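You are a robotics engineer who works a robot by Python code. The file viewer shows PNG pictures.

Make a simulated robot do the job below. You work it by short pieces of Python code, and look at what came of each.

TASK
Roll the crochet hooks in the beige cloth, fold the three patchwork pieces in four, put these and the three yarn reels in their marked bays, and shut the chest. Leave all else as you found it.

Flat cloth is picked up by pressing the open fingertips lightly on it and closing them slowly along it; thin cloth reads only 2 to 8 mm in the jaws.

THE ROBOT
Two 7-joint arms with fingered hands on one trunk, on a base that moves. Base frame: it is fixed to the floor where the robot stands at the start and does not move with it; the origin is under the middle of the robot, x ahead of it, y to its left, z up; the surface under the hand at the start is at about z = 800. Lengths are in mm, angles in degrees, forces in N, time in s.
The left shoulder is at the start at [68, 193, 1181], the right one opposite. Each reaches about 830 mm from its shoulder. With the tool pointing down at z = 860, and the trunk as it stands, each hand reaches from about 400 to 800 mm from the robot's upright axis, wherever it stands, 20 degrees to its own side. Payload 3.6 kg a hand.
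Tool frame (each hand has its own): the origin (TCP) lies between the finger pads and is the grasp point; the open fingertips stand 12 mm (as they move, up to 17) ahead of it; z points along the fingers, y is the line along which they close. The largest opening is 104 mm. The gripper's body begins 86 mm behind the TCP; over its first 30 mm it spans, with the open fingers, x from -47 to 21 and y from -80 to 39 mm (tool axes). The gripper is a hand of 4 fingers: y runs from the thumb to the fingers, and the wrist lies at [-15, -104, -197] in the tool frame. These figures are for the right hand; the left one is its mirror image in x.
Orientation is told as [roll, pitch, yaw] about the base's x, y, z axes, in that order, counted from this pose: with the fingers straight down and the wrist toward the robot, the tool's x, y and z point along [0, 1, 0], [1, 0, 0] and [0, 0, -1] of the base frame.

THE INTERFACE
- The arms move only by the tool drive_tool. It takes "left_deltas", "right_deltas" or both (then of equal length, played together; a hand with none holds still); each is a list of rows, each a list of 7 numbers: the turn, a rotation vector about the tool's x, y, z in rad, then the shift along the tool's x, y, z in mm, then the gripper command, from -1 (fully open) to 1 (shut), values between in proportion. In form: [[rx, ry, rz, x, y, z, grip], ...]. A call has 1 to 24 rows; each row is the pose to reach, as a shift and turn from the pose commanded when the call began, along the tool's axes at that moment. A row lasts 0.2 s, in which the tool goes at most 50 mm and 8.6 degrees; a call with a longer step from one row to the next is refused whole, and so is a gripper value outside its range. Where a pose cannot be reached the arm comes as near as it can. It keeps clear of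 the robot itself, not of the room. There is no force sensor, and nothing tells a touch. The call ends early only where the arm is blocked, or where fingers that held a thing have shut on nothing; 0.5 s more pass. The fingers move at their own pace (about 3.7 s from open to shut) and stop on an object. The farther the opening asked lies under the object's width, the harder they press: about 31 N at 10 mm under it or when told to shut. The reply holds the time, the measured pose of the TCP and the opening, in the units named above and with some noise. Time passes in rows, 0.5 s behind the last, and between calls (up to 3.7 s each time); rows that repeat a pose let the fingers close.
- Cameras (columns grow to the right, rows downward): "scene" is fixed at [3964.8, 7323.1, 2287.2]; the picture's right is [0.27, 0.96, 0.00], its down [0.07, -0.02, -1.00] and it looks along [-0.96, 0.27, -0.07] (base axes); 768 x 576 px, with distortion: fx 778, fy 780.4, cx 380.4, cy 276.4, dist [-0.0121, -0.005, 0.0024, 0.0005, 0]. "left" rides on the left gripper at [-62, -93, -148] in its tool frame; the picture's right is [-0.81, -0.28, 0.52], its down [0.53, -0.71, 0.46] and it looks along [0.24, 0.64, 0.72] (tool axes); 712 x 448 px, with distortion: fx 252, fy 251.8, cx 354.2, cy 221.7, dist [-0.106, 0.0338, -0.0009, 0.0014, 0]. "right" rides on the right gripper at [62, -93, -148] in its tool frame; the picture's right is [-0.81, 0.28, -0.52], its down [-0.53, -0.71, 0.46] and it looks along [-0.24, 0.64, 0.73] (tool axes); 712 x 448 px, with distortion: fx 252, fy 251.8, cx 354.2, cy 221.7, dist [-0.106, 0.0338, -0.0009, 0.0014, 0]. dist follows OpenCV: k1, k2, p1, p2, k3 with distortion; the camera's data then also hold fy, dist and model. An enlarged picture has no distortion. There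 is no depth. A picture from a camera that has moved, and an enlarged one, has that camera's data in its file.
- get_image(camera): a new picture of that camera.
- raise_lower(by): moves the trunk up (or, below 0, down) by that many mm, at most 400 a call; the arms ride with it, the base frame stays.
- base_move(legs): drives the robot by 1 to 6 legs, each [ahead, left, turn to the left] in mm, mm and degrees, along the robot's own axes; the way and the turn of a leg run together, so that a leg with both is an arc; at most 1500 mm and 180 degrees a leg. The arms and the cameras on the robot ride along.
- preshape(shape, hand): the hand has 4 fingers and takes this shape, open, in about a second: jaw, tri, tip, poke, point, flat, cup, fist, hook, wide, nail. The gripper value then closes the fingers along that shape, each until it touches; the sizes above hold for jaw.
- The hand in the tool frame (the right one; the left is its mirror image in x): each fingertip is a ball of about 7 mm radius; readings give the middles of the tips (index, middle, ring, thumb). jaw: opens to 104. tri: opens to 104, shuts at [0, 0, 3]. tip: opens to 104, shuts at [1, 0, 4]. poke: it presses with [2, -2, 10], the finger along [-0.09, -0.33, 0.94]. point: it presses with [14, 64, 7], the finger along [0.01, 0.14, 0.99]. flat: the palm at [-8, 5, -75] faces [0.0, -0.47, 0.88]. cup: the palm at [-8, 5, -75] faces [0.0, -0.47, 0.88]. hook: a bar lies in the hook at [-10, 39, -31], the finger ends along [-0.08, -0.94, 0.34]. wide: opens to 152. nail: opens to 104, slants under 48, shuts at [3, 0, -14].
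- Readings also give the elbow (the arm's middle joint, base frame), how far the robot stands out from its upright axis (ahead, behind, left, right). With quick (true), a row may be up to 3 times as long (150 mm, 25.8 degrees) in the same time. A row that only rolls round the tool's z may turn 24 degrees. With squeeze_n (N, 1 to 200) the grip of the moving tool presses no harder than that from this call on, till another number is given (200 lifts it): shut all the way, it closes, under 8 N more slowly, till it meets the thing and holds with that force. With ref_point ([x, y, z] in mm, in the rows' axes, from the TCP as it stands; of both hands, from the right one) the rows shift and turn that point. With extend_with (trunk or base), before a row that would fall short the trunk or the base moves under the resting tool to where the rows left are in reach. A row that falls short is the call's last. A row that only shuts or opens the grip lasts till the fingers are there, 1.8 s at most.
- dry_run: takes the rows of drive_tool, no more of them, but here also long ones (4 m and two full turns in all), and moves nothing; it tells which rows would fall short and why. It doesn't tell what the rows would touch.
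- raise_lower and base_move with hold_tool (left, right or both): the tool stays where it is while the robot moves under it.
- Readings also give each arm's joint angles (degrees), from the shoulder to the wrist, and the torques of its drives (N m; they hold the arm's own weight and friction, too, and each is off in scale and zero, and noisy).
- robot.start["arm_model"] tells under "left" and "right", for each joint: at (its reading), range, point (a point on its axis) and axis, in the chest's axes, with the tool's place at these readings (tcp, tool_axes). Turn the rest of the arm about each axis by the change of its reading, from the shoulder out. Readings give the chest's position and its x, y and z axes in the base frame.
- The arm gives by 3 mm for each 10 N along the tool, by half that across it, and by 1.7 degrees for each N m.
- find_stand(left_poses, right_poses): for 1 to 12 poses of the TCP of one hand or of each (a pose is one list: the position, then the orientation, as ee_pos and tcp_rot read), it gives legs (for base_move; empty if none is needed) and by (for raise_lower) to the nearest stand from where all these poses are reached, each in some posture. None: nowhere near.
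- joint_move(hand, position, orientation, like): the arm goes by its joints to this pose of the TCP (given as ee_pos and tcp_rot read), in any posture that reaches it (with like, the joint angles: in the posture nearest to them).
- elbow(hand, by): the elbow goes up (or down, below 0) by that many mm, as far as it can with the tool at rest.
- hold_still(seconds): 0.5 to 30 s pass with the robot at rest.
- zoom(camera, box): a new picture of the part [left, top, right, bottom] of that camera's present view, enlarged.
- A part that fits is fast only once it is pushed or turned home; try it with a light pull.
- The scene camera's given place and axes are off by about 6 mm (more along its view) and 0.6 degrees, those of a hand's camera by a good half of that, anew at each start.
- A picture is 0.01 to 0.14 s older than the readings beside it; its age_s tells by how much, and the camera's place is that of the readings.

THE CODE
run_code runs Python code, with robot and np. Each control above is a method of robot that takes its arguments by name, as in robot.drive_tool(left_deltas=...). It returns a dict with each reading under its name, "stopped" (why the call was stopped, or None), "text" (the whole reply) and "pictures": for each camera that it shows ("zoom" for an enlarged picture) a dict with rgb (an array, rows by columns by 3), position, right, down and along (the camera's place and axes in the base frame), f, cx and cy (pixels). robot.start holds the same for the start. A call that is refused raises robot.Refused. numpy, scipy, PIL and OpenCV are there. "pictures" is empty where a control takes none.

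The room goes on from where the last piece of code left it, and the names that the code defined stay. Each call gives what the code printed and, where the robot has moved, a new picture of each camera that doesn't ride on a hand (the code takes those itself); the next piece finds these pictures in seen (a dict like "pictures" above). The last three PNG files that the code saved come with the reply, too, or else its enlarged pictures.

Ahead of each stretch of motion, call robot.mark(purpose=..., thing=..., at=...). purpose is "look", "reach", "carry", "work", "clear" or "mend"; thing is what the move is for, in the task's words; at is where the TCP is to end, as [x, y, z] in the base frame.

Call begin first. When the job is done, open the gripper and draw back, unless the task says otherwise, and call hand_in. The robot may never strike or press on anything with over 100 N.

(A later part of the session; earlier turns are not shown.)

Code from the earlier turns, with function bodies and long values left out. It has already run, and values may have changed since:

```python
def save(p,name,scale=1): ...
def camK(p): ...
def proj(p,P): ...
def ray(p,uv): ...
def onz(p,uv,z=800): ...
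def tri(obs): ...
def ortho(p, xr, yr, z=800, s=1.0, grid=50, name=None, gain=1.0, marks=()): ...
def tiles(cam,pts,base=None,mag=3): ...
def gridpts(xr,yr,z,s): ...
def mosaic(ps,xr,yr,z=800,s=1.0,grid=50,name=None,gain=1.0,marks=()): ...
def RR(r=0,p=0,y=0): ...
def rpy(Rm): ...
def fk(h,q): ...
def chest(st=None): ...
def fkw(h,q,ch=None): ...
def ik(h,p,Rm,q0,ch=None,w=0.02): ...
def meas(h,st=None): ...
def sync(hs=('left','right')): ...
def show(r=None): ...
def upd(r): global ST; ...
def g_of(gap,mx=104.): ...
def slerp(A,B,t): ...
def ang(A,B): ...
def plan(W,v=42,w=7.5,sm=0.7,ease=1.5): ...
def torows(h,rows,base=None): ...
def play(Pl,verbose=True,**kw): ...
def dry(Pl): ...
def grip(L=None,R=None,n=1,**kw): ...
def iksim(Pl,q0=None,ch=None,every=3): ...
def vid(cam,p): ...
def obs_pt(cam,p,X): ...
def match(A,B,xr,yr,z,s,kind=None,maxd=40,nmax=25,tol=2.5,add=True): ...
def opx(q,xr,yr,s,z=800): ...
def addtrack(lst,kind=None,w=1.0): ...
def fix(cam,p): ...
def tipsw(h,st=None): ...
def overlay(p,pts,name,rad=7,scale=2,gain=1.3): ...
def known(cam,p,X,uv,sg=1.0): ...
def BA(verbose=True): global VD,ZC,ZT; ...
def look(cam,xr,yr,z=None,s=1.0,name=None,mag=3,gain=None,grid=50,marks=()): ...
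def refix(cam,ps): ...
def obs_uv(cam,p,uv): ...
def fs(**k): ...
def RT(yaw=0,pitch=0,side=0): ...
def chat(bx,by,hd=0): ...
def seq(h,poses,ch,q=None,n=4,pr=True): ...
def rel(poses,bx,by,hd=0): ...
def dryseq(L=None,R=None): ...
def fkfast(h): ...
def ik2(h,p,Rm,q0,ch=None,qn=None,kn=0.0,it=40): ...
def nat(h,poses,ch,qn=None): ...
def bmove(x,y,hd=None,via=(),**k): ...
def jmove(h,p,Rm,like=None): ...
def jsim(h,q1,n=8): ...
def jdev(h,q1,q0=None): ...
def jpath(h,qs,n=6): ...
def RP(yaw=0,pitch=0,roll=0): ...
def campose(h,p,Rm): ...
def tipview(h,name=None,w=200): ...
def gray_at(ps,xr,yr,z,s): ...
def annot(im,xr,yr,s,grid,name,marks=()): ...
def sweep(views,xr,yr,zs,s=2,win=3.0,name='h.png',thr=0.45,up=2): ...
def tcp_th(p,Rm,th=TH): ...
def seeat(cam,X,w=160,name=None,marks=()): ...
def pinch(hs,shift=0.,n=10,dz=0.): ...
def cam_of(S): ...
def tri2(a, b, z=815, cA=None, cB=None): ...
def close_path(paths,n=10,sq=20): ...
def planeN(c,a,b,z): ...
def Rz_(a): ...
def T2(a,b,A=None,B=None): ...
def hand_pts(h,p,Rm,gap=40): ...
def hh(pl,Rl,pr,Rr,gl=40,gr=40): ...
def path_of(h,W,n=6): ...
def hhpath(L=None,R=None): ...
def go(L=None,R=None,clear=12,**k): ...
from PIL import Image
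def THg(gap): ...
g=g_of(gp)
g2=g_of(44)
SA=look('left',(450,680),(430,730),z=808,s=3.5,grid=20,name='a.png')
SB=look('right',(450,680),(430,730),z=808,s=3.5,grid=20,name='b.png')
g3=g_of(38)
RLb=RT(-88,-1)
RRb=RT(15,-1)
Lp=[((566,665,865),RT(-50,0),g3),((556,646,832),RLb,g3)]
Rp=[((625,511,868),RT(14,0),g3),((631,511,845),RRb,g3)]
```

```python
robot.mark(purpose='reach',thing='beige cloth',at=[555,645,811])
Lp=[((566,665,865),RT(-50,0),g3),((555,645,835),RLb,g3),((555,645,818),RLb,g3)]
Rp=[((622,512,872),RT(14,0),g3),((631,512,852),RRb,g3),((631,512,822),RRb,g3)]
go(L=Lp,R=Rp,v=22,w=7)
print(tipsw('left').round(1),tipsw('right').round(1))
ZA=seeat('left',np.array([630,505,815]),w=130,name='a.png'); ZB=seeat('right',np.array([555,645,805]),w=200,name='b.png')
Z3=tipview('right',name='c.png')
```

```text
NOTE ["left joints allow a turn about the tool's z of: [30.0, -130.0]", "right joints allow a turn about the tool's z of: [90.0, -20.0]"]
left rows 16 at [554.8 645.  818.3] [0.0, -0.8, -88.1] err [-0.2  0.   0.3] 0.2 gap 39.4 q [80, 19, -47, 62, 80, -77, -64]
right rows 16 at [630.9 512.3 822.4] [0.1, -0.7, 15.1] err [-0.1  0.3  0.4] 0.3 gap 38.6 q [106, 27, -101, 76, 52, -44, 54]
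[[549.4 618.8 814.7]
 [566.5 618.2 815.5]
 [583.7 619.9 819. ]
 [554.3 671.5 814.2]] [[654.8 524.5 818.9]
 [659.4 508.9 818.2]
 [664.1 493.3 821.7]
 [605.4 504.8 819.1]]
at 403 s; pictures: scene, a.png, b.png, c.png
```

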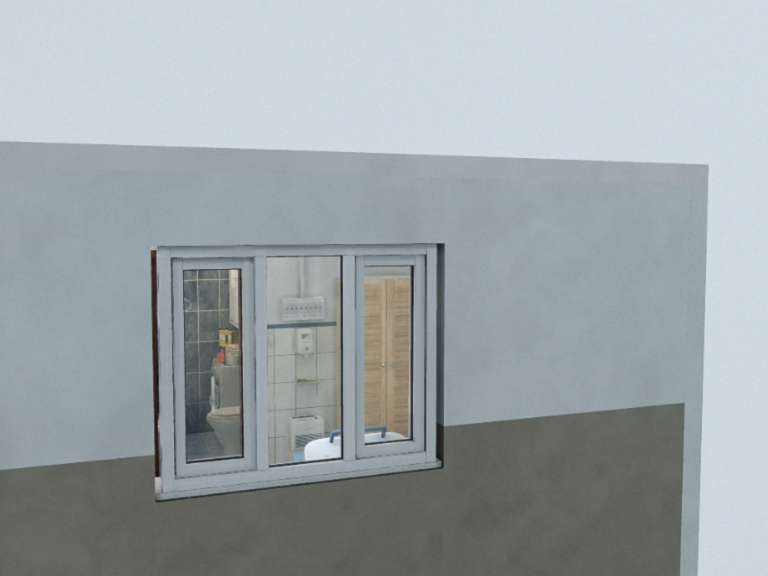

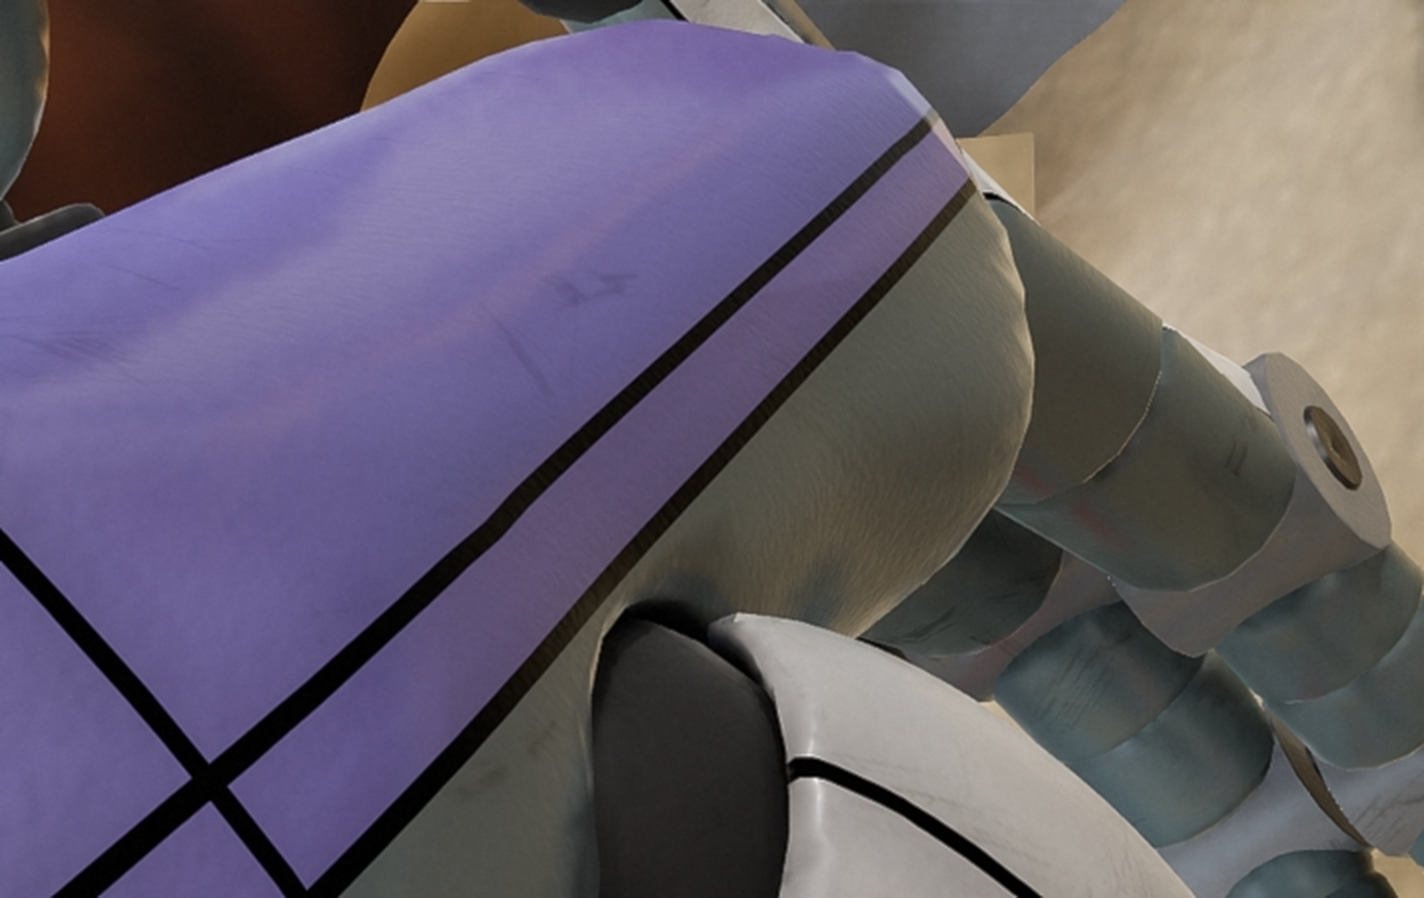

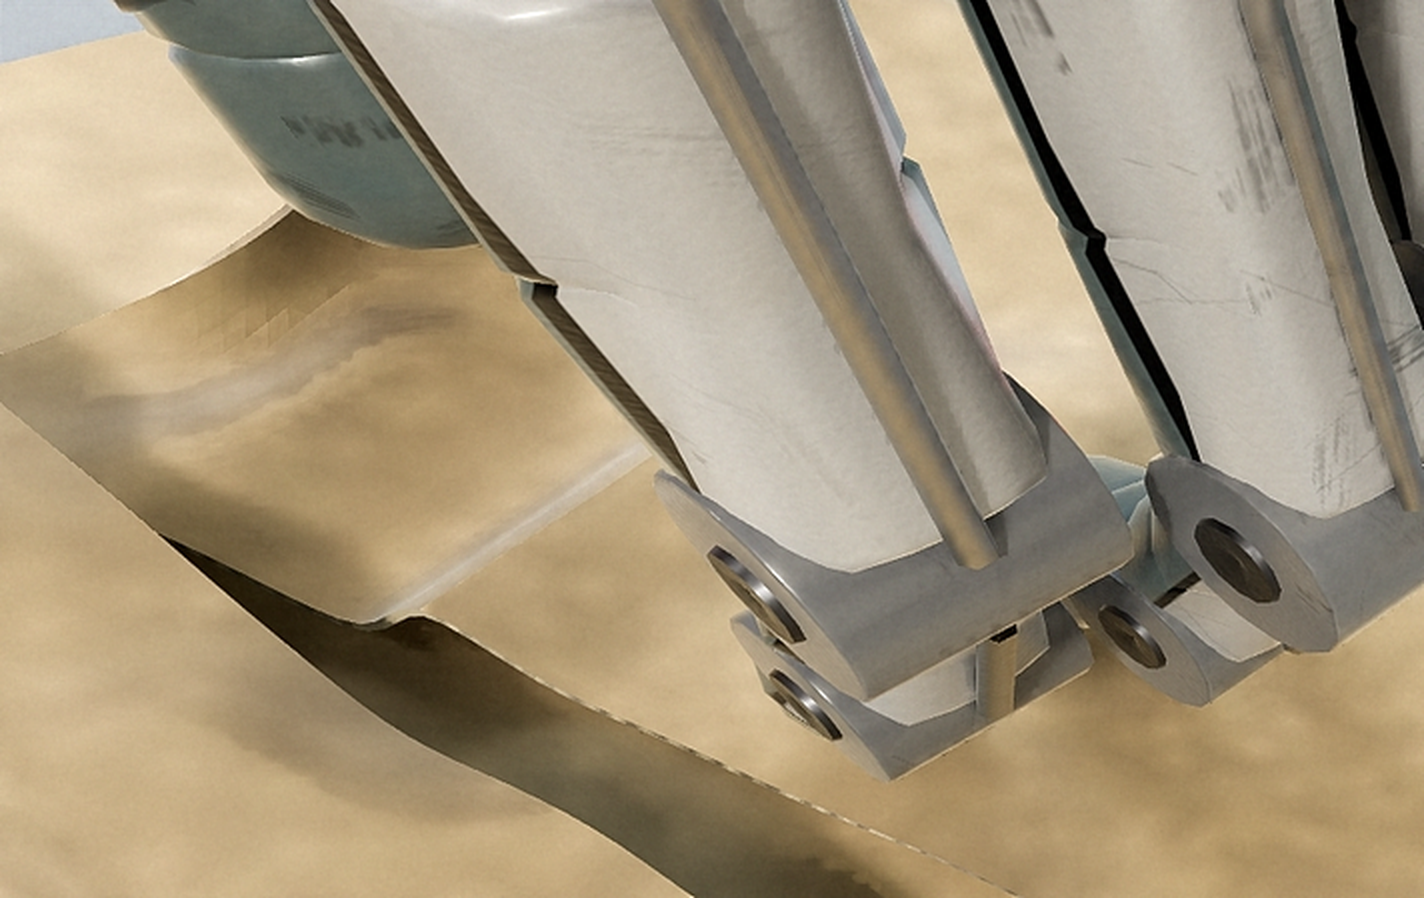

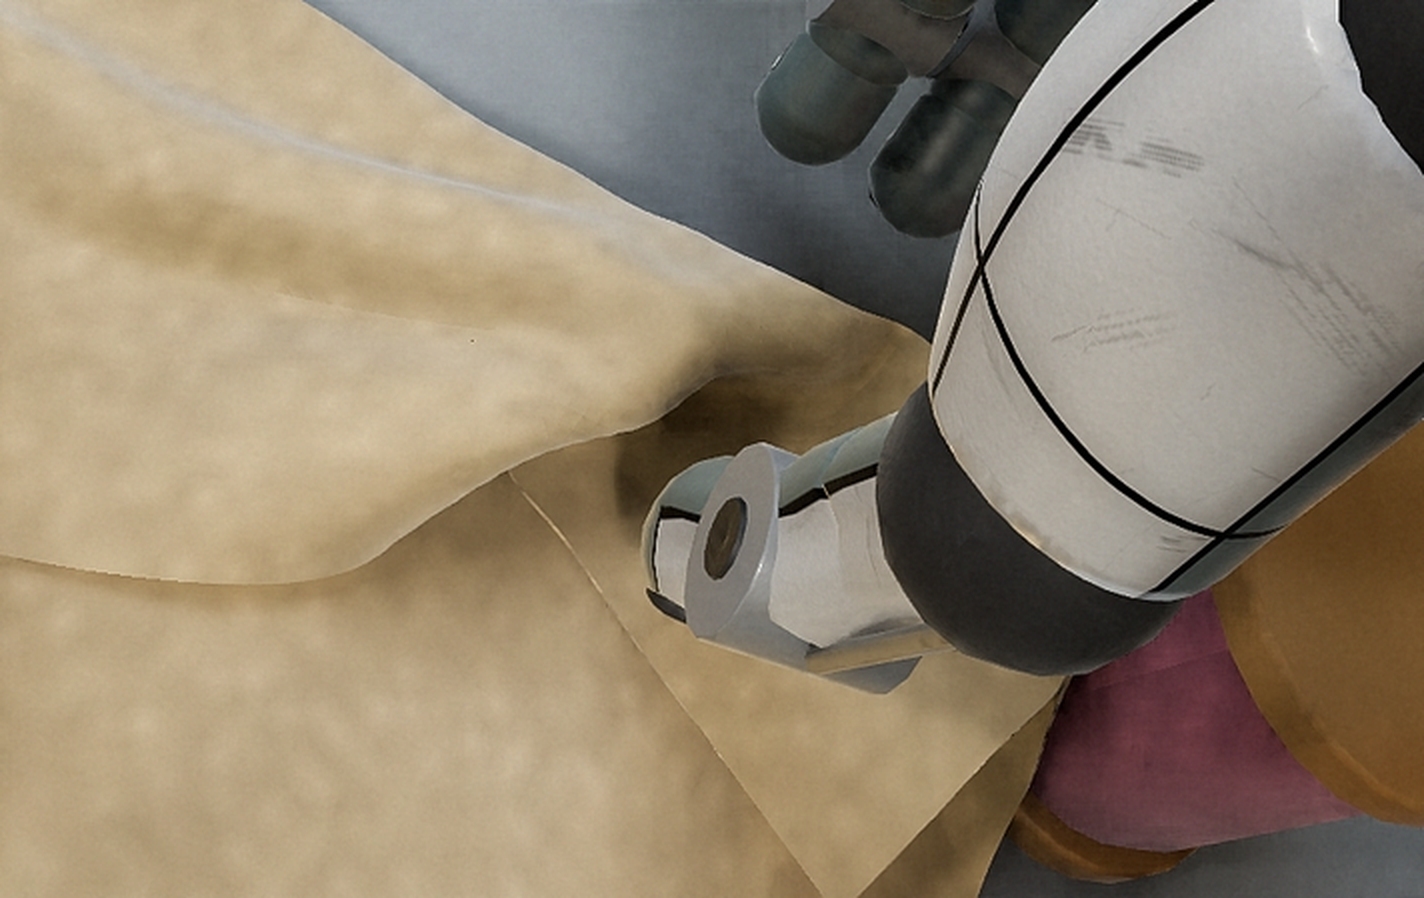

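```python
go(L=[((555,644,810.3),RLb,None)],R=[((631,512,814.5),RRb,None)],v=4,ease=0.5)
close_path({'left':(None,None),'right':((634,513,814.5),None)},n=10,sq=20)
ZA=tipview('left',name='a.png',w=260); ZB=seeat('right',np.array([555,645,805]),w=200,name='b.png')
Z3=tipview('right',name='c.png',w=260)
```

```text
NOTE ["left joints allow a turn about the tool's z of: [30.0, -130.0]", "right joints allow a turn about the tool's z of: [90.0, -20.0]"]
left rows 3 at [555.  644.2 812.5] [0.1, -0.7, -88.0] err [0.  0.2 2.2] 0.3 gap 39.4 q [80, 19, -47, 61, 80, -76, -65]
right rows 3 at [630.6 511.9 815.3] [0.1, -0.7, 15.1] err [-0.4 -0.1  0.8] 0.3 gap 38.6 q [105, 27, -101, 75, 52, -43, 54]
left [555.2, 644.2, 812.1] gap 3.8 [[-8.4, 8.9, 3.9], [12.0, 5.9, 2.4], [28.4, 4.1, 0.3], [-0.5, -3.7, 1.1]]
right [633.9, 512.9, 815.3] gap 3.2 [[5.5, 8.9, 3.7], [-10.7, 8.1, 2.9], [-27.6, 4.6, 0.3], [0.5, -1.7, 0.7]]
at 410 s; pictures: scene, a.png, b.png, c.png
```

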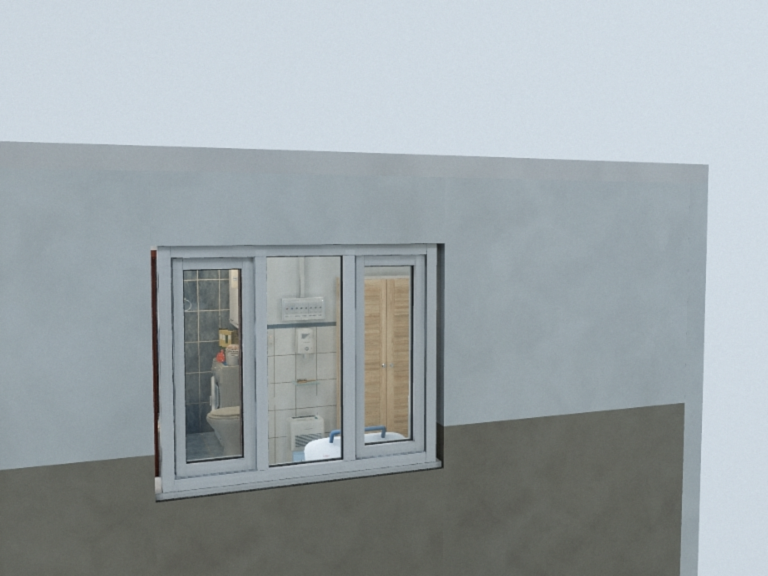

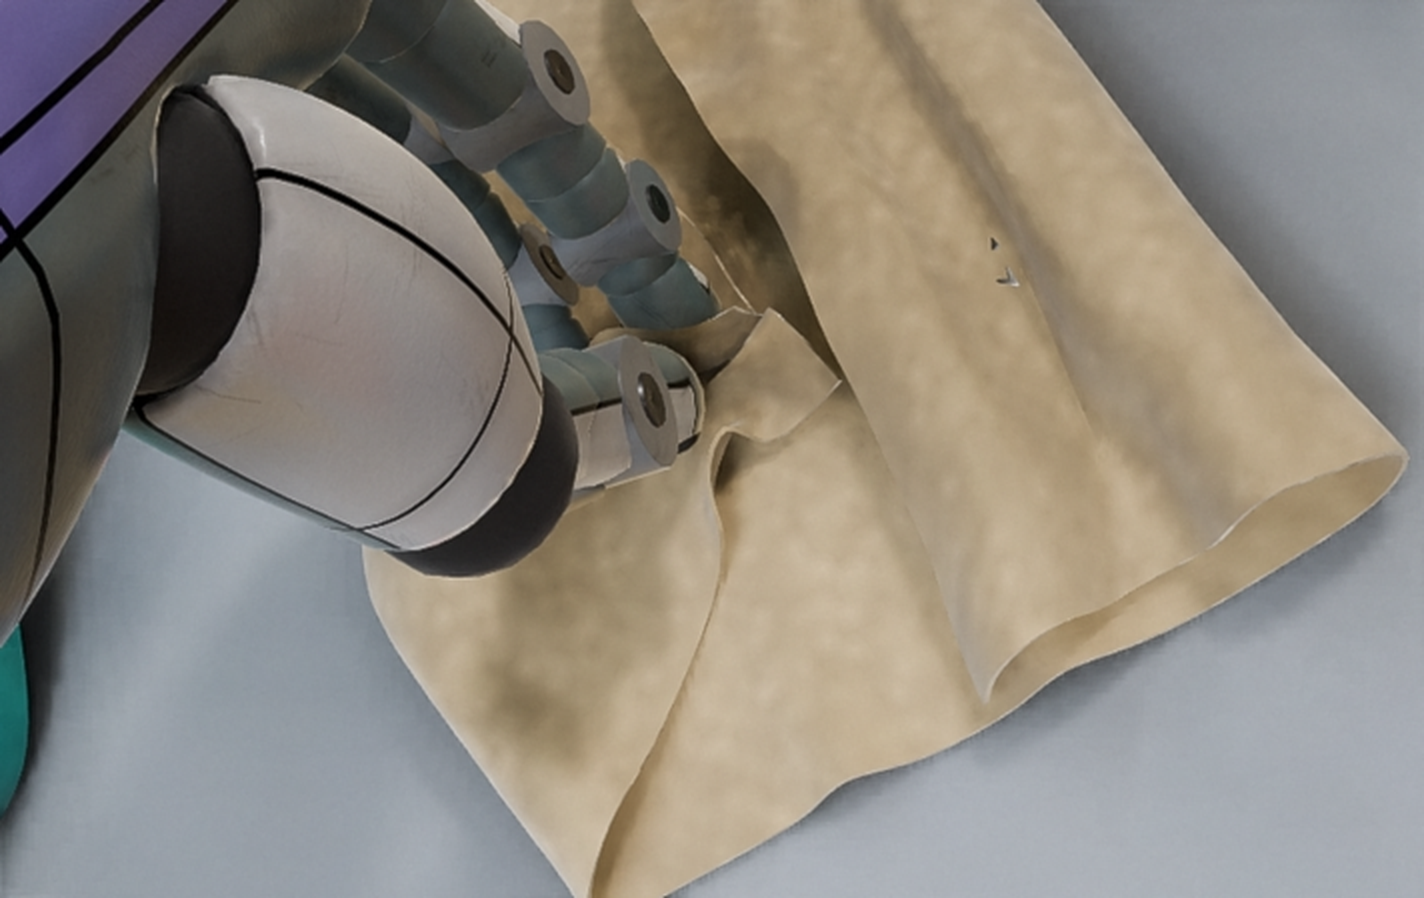

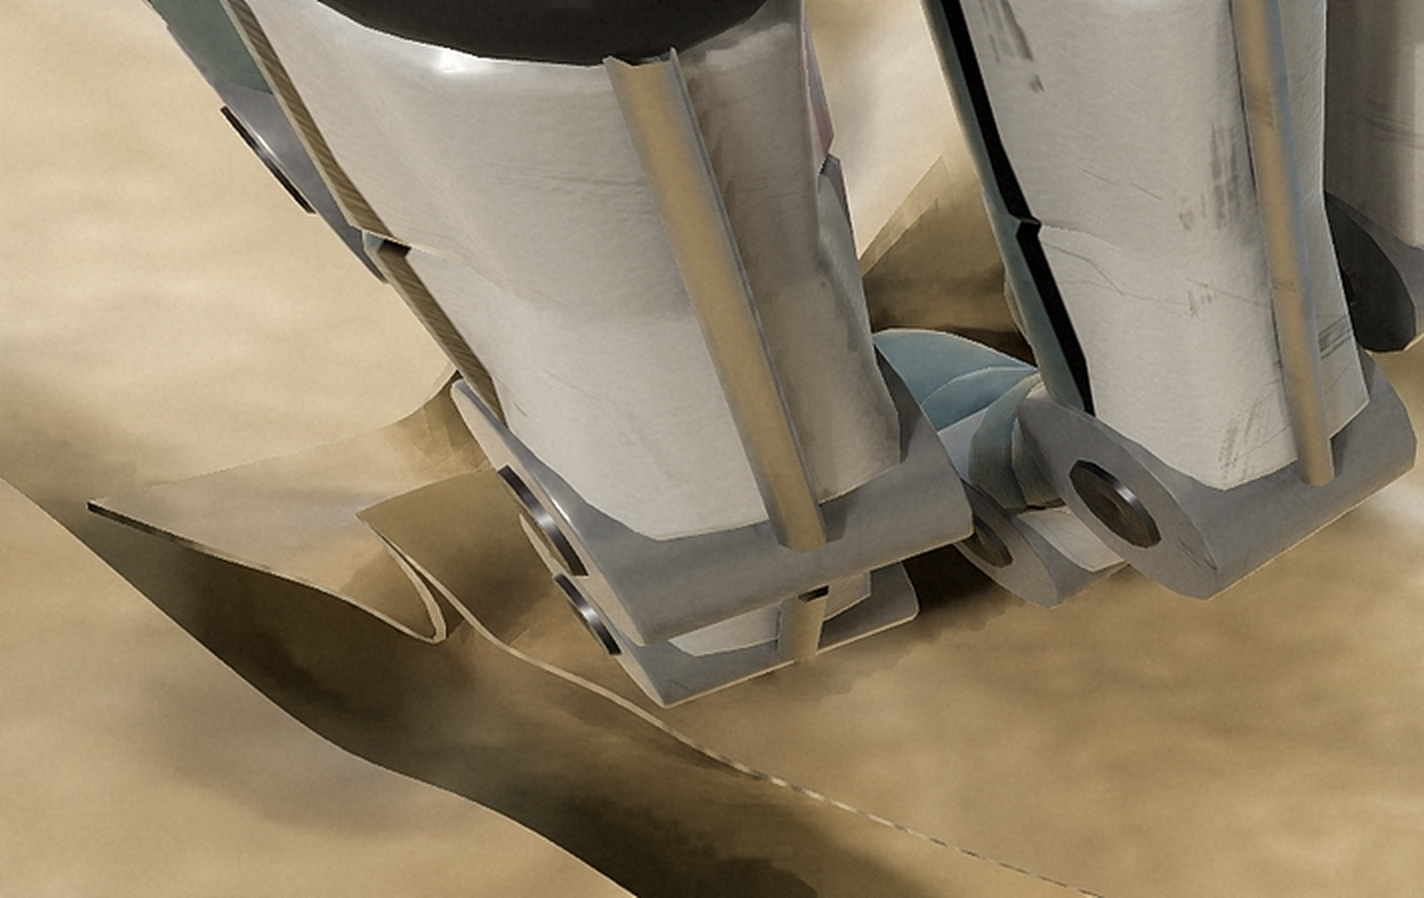

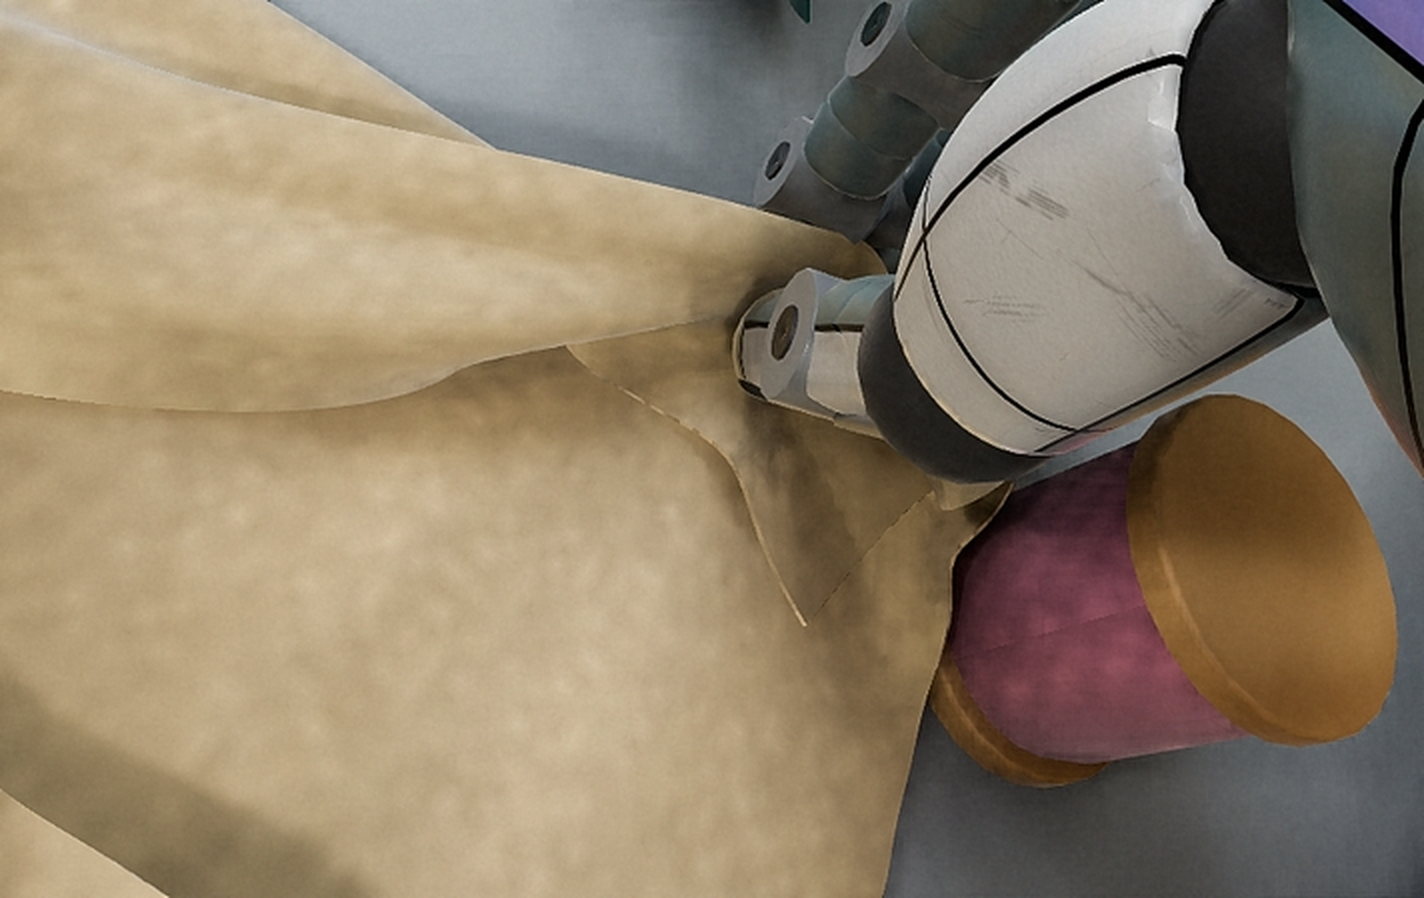

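```python
robot.mark(purpose='work',thing='beige cloth',at=[440,644,822])
go(L=[((560,644,835),RLb,None),((556,644,870),RLb,None),((535,644,890),RLb,None)],R=[((626,514,835),RRb,None),((592,511,868),RT(12,-1),None),((548,503,886),RT(6,-1),None)],v=14,w=6)
SA=look('left',(440,680),(430,730),z=815,s=3.5,grid=20,name='a.png')
SB=look('right',(440,680),(430,730),z=815,s=3.5,grid=20,name='b.png')
a=robot.get_image(camera='left')['pictures']['left']['rgb']; b=robot.get_image(camera='right')['pictures']['right']['rgb']
Image.fromarray(np.vstack([a,b])).resize((1068,1344)).save('c.png')
```

```text
NOTE ["left joints allow a turn about the tool's z of: [60.0, -120.0]", "right joints allow a turn about the tool's z of: [150.0, -140.0]"]
left rows 11 at [534.8 644.6 890.4] [0.1, -0.7, -88.0] err [-0.2  0.6  0.4] 0.3 gap 3.8 q [82, 24, -45, 76, 81, -83, -53]
right rows 11 at [548.  503.  886.6] [-0.1, -1.2, 6.0] err [0.  0.  0.6] 0.2 gap 1.1 q [110, 38, -98, 106, 43, -66, 76]
at 423 s; pictures: scene, a.png, b.png, c.png
```

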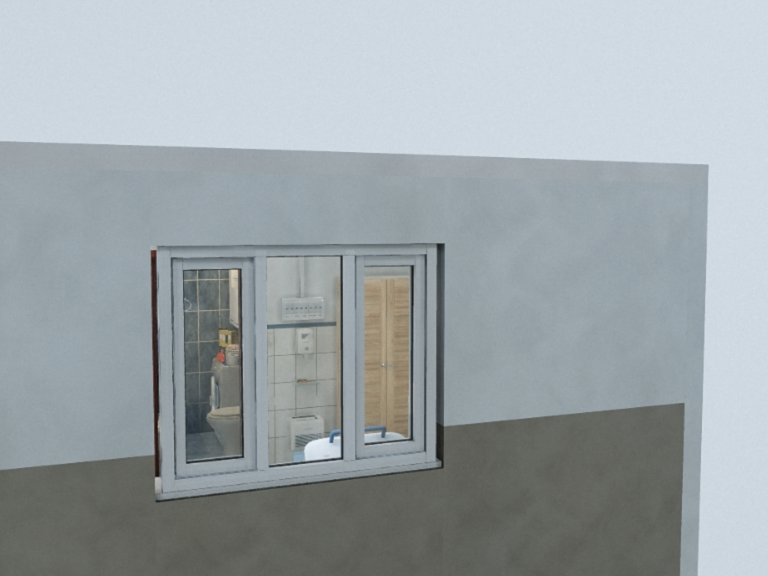

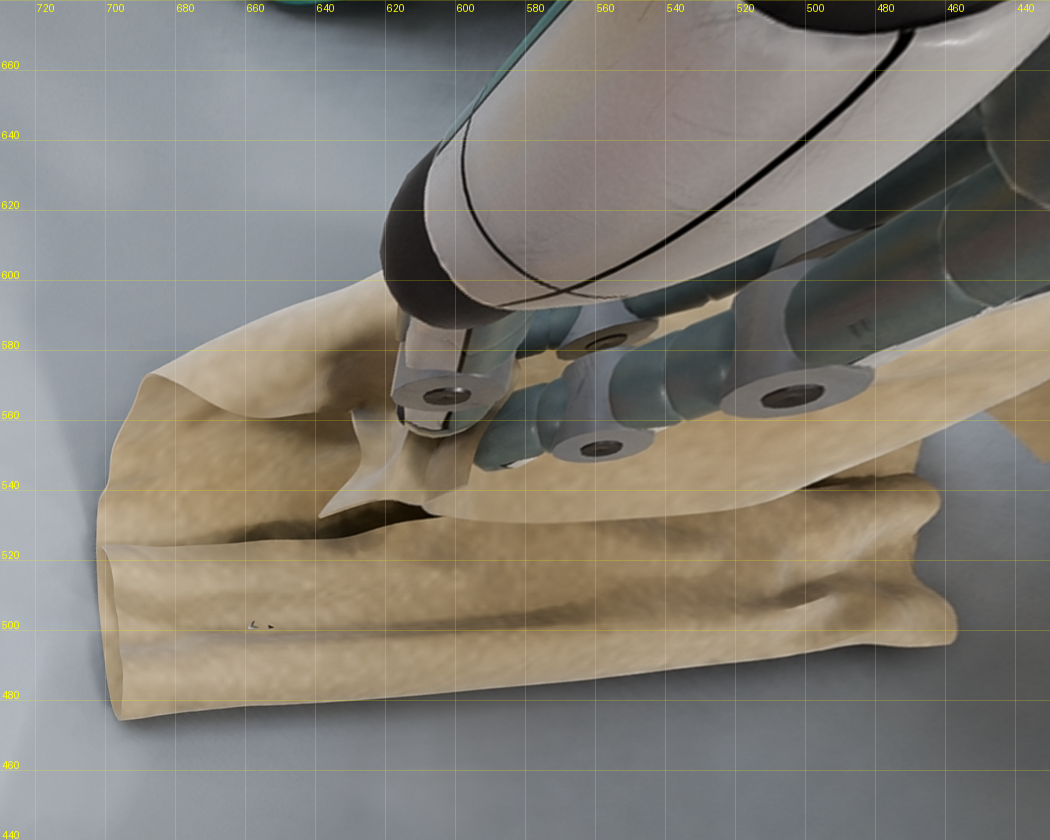

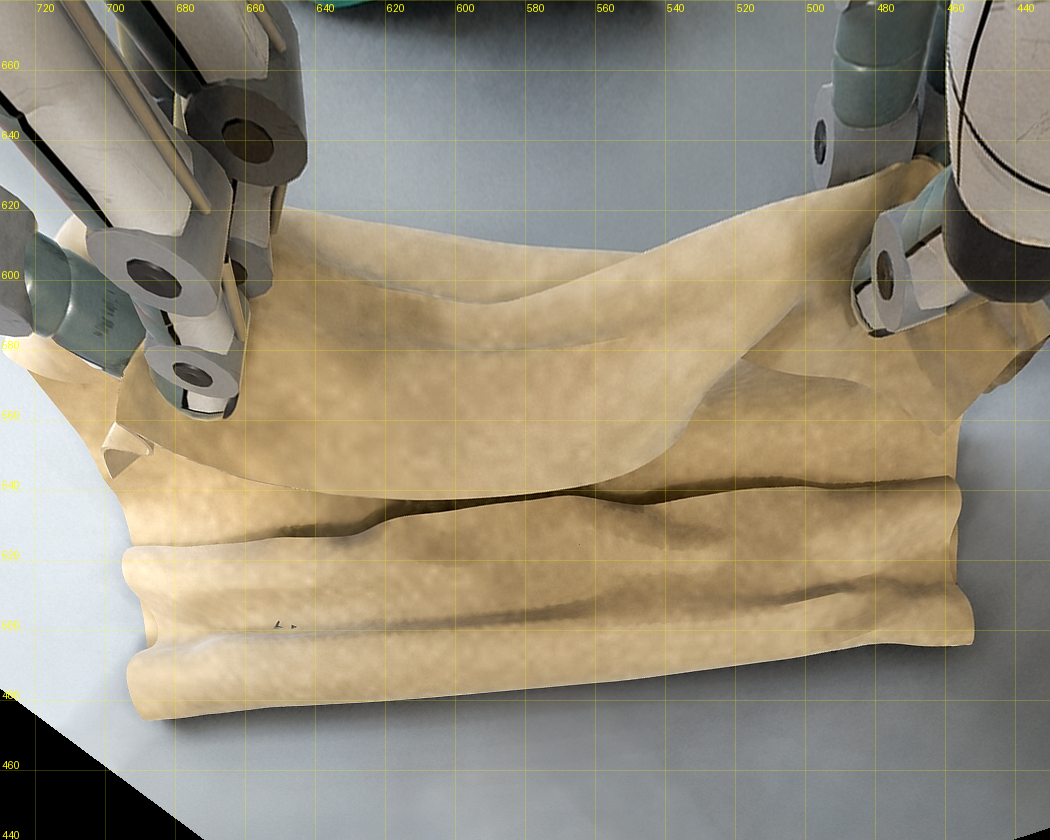

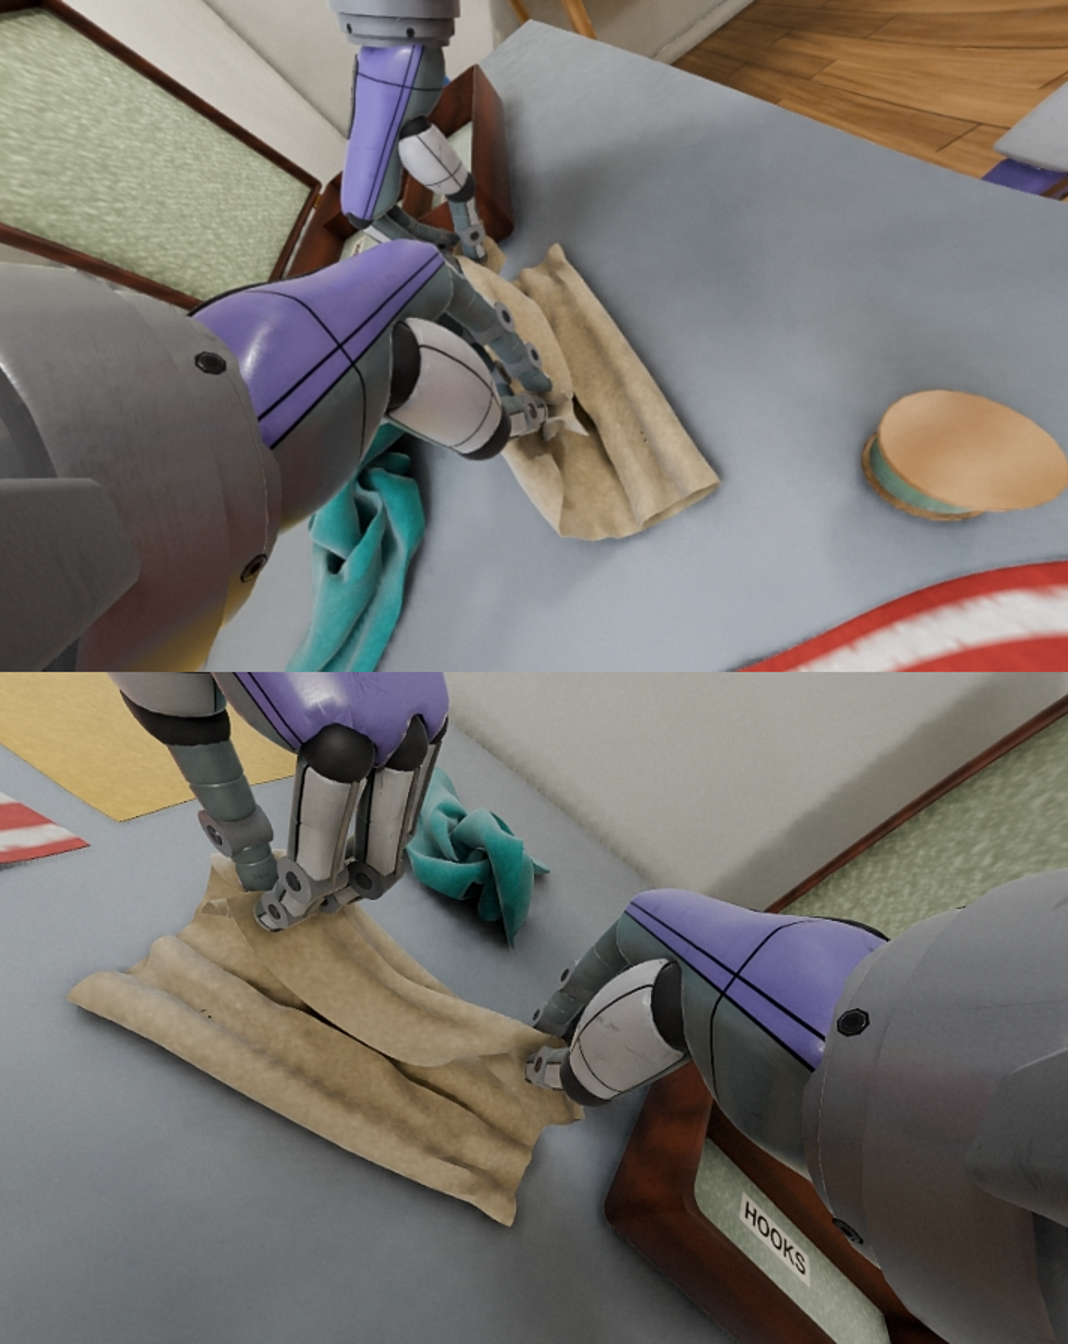

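```python
go(L=[((495,644,892),RLb,None),((456,644,870),RLb,None)],R=[((510,503,876),RT(6,12),None),((480,502,852),RT(6,25),None)],v=12,w=5)
SA=look('left',(400,600),(430,730),z=815,s=3.5,grid=20,name='a.png')
SB=look('right',(400,600),(430,730),z=815,s=3.5,grid=20,name='b.png')
a=robot.get_image(camera='left')['pictures']['left']['rgb']; b=robot.get_image(camera='right')['pictures']['right']['rgb']
Image.fromarray(np.vstack([a,b])).resize((1068,1344)).save('c.png')
```

```text
NOTE ["left joints allow a turn about the tool's z of: [140.0, -110.0]", "right joints allow a turn about the tool's z of: [110.0, -120.0]"]
left rows 9 at [455.5 643.8 869.5] [0.1, -0.7, -88.0] err [-0.5 -0.2 -0.5] 0.3 gap 1.9 q [72, 33, -46, 99, 80, -79, -42]
right rows 9 at [480.2 502.3 852.1] [-0.1, 24.9, 5.9] err [0.2 0.3 0.1] 0.1 gap 1.1 q [111, 34, -100, 98, 72, -72, 63]
at 437 s; pictures: scene, a.png, b.png, c.png
```

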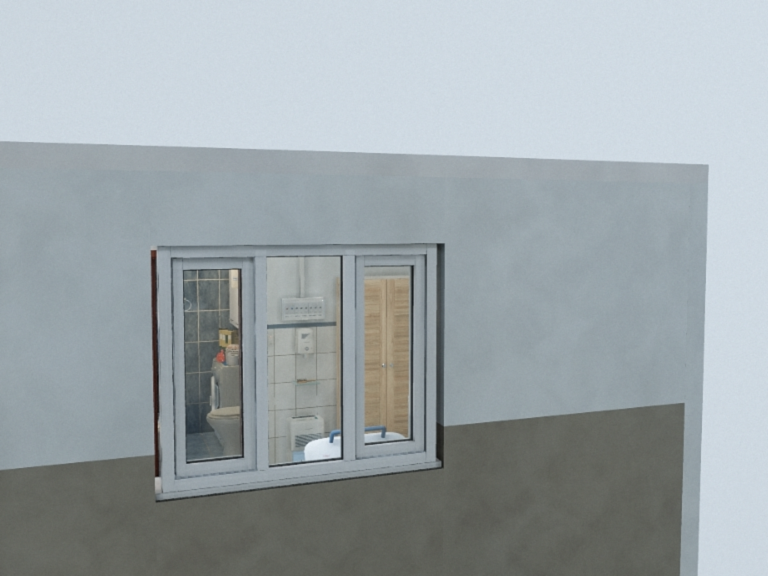

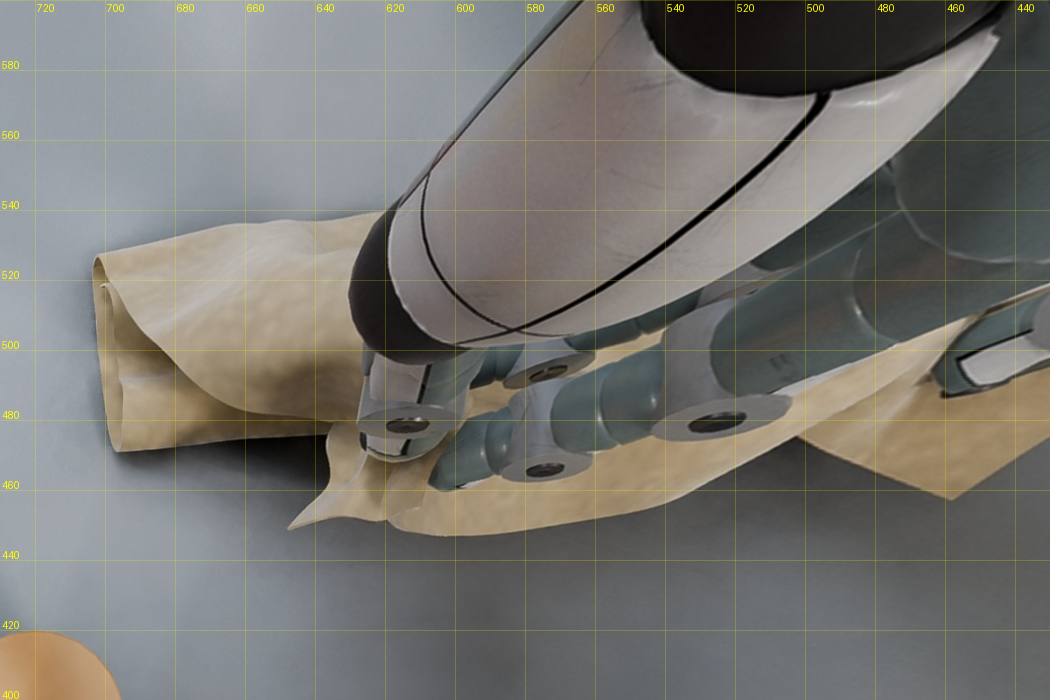

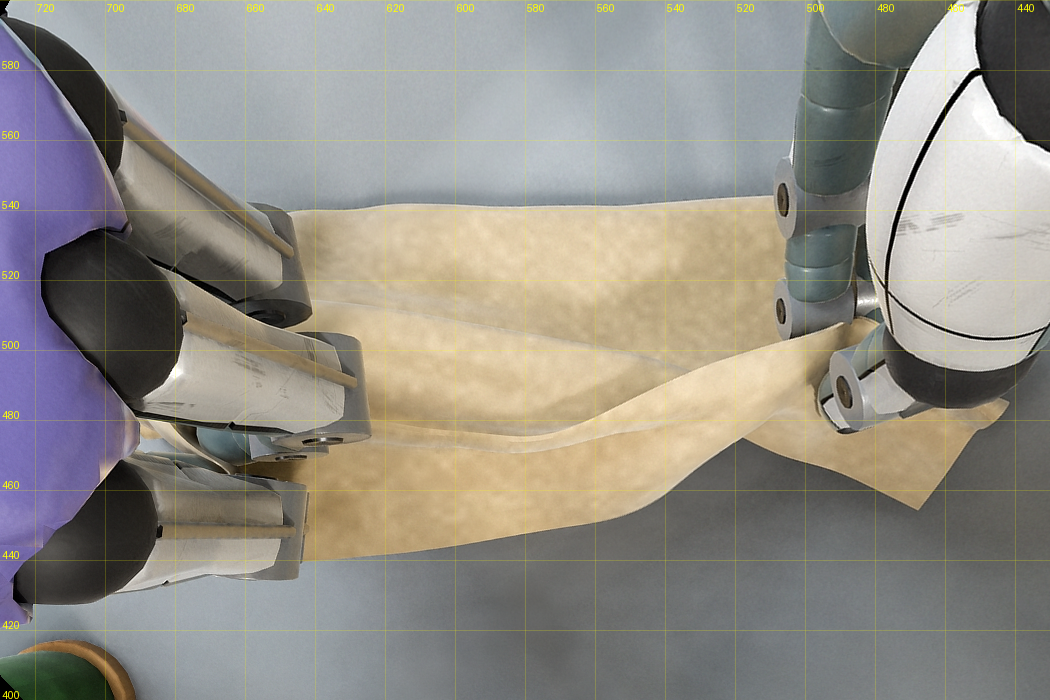

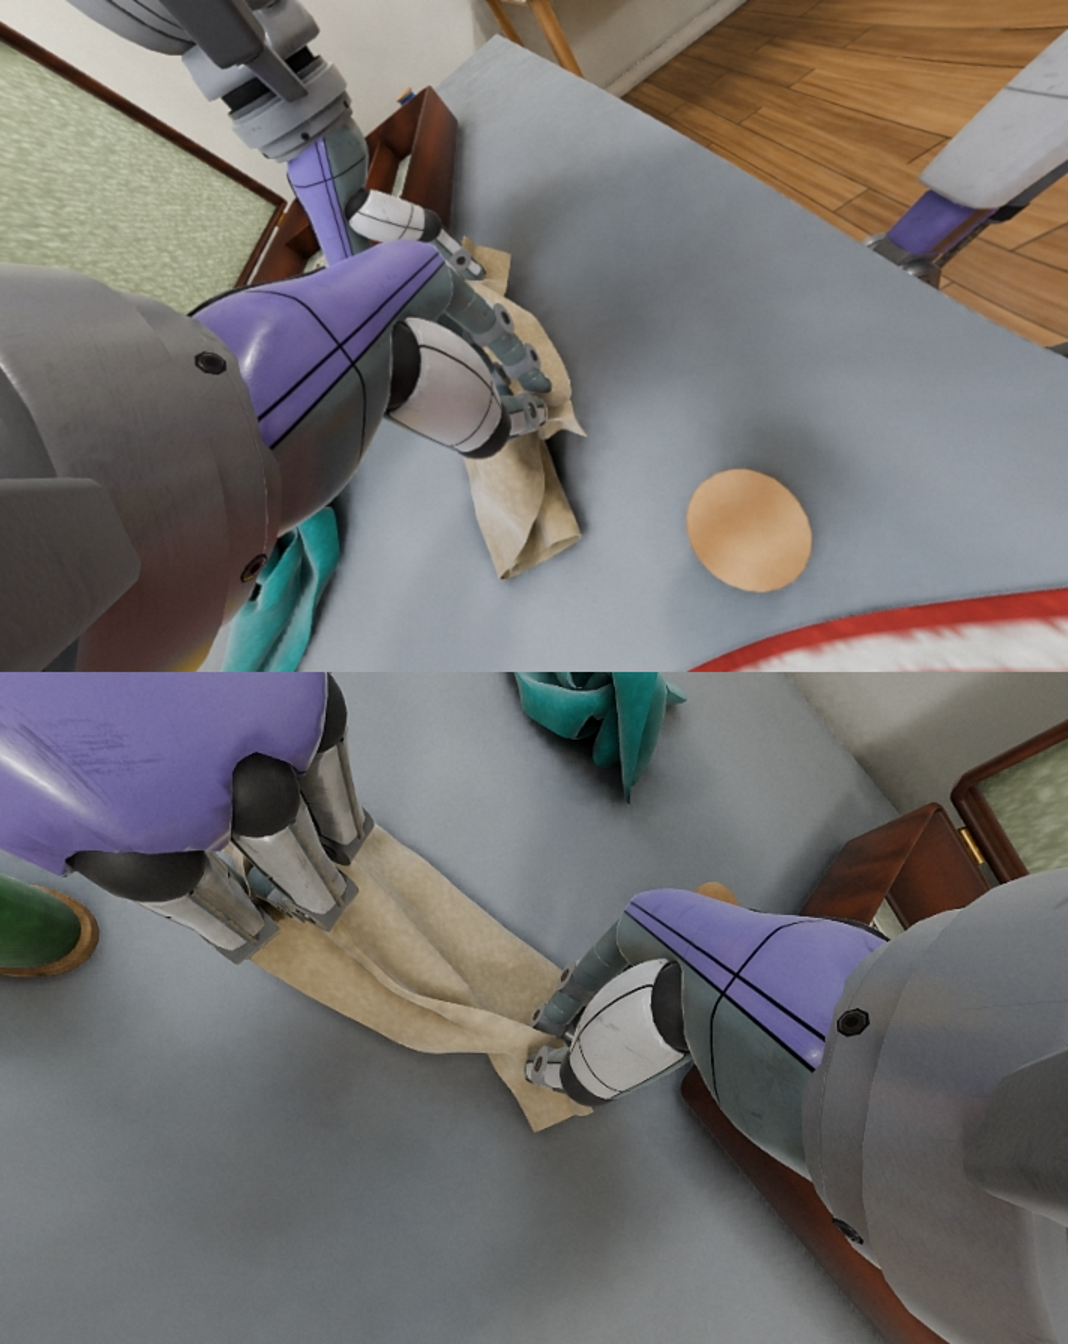

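```python
go(L=[((438,650,845),RLb,None),((434,653,825),RLb,None),((437,654,815),RLb,None)],R=[((470,501,836),RT(6,25),None),((466,500,822),RT(6,14),None),((467,500,815),RT(6,0),None)],v=9,w=5)
SA=look('left',(390,590),(430,730),z=808,s=3.5,grid=20,name='a.png')
SB=look('right',(390,590),(430,730),z=808,s=3.5,grid=20,name='b.png')
a=robot.get_image(camera='left')['pictures']['left']['rgb']; b=robot.get_image(camera='right')['pictures']['right']['rgb']
Image.fromarray(np.vstack([a,b])).resize((1068,1344)).save('c.png')
```

```text
NOTE ["left joints allow a turn about the tool's z of: [150.0, -130.0]", "right joints allow a turn about the tool's z of: [110.0, -50.0]"]
left rows 11 at [436.4 653.8 815.4] [0.0, -0.8, -88.1] err [-0.6 -0.2  0.4] 0.2 gap 1.9 q [64, 35, -47, 99, 77, -74, -47]
right rows 11 at [466.7 500.3 815.4] [0.0, -0.1, 6.1] err [-0.3  0.3  0.4] 0.1 gap 1.1 q [102, 41, -105, 117, 28, -69, 89]
at 445 s; pictures: scene, a.png, b.png, c.png
```

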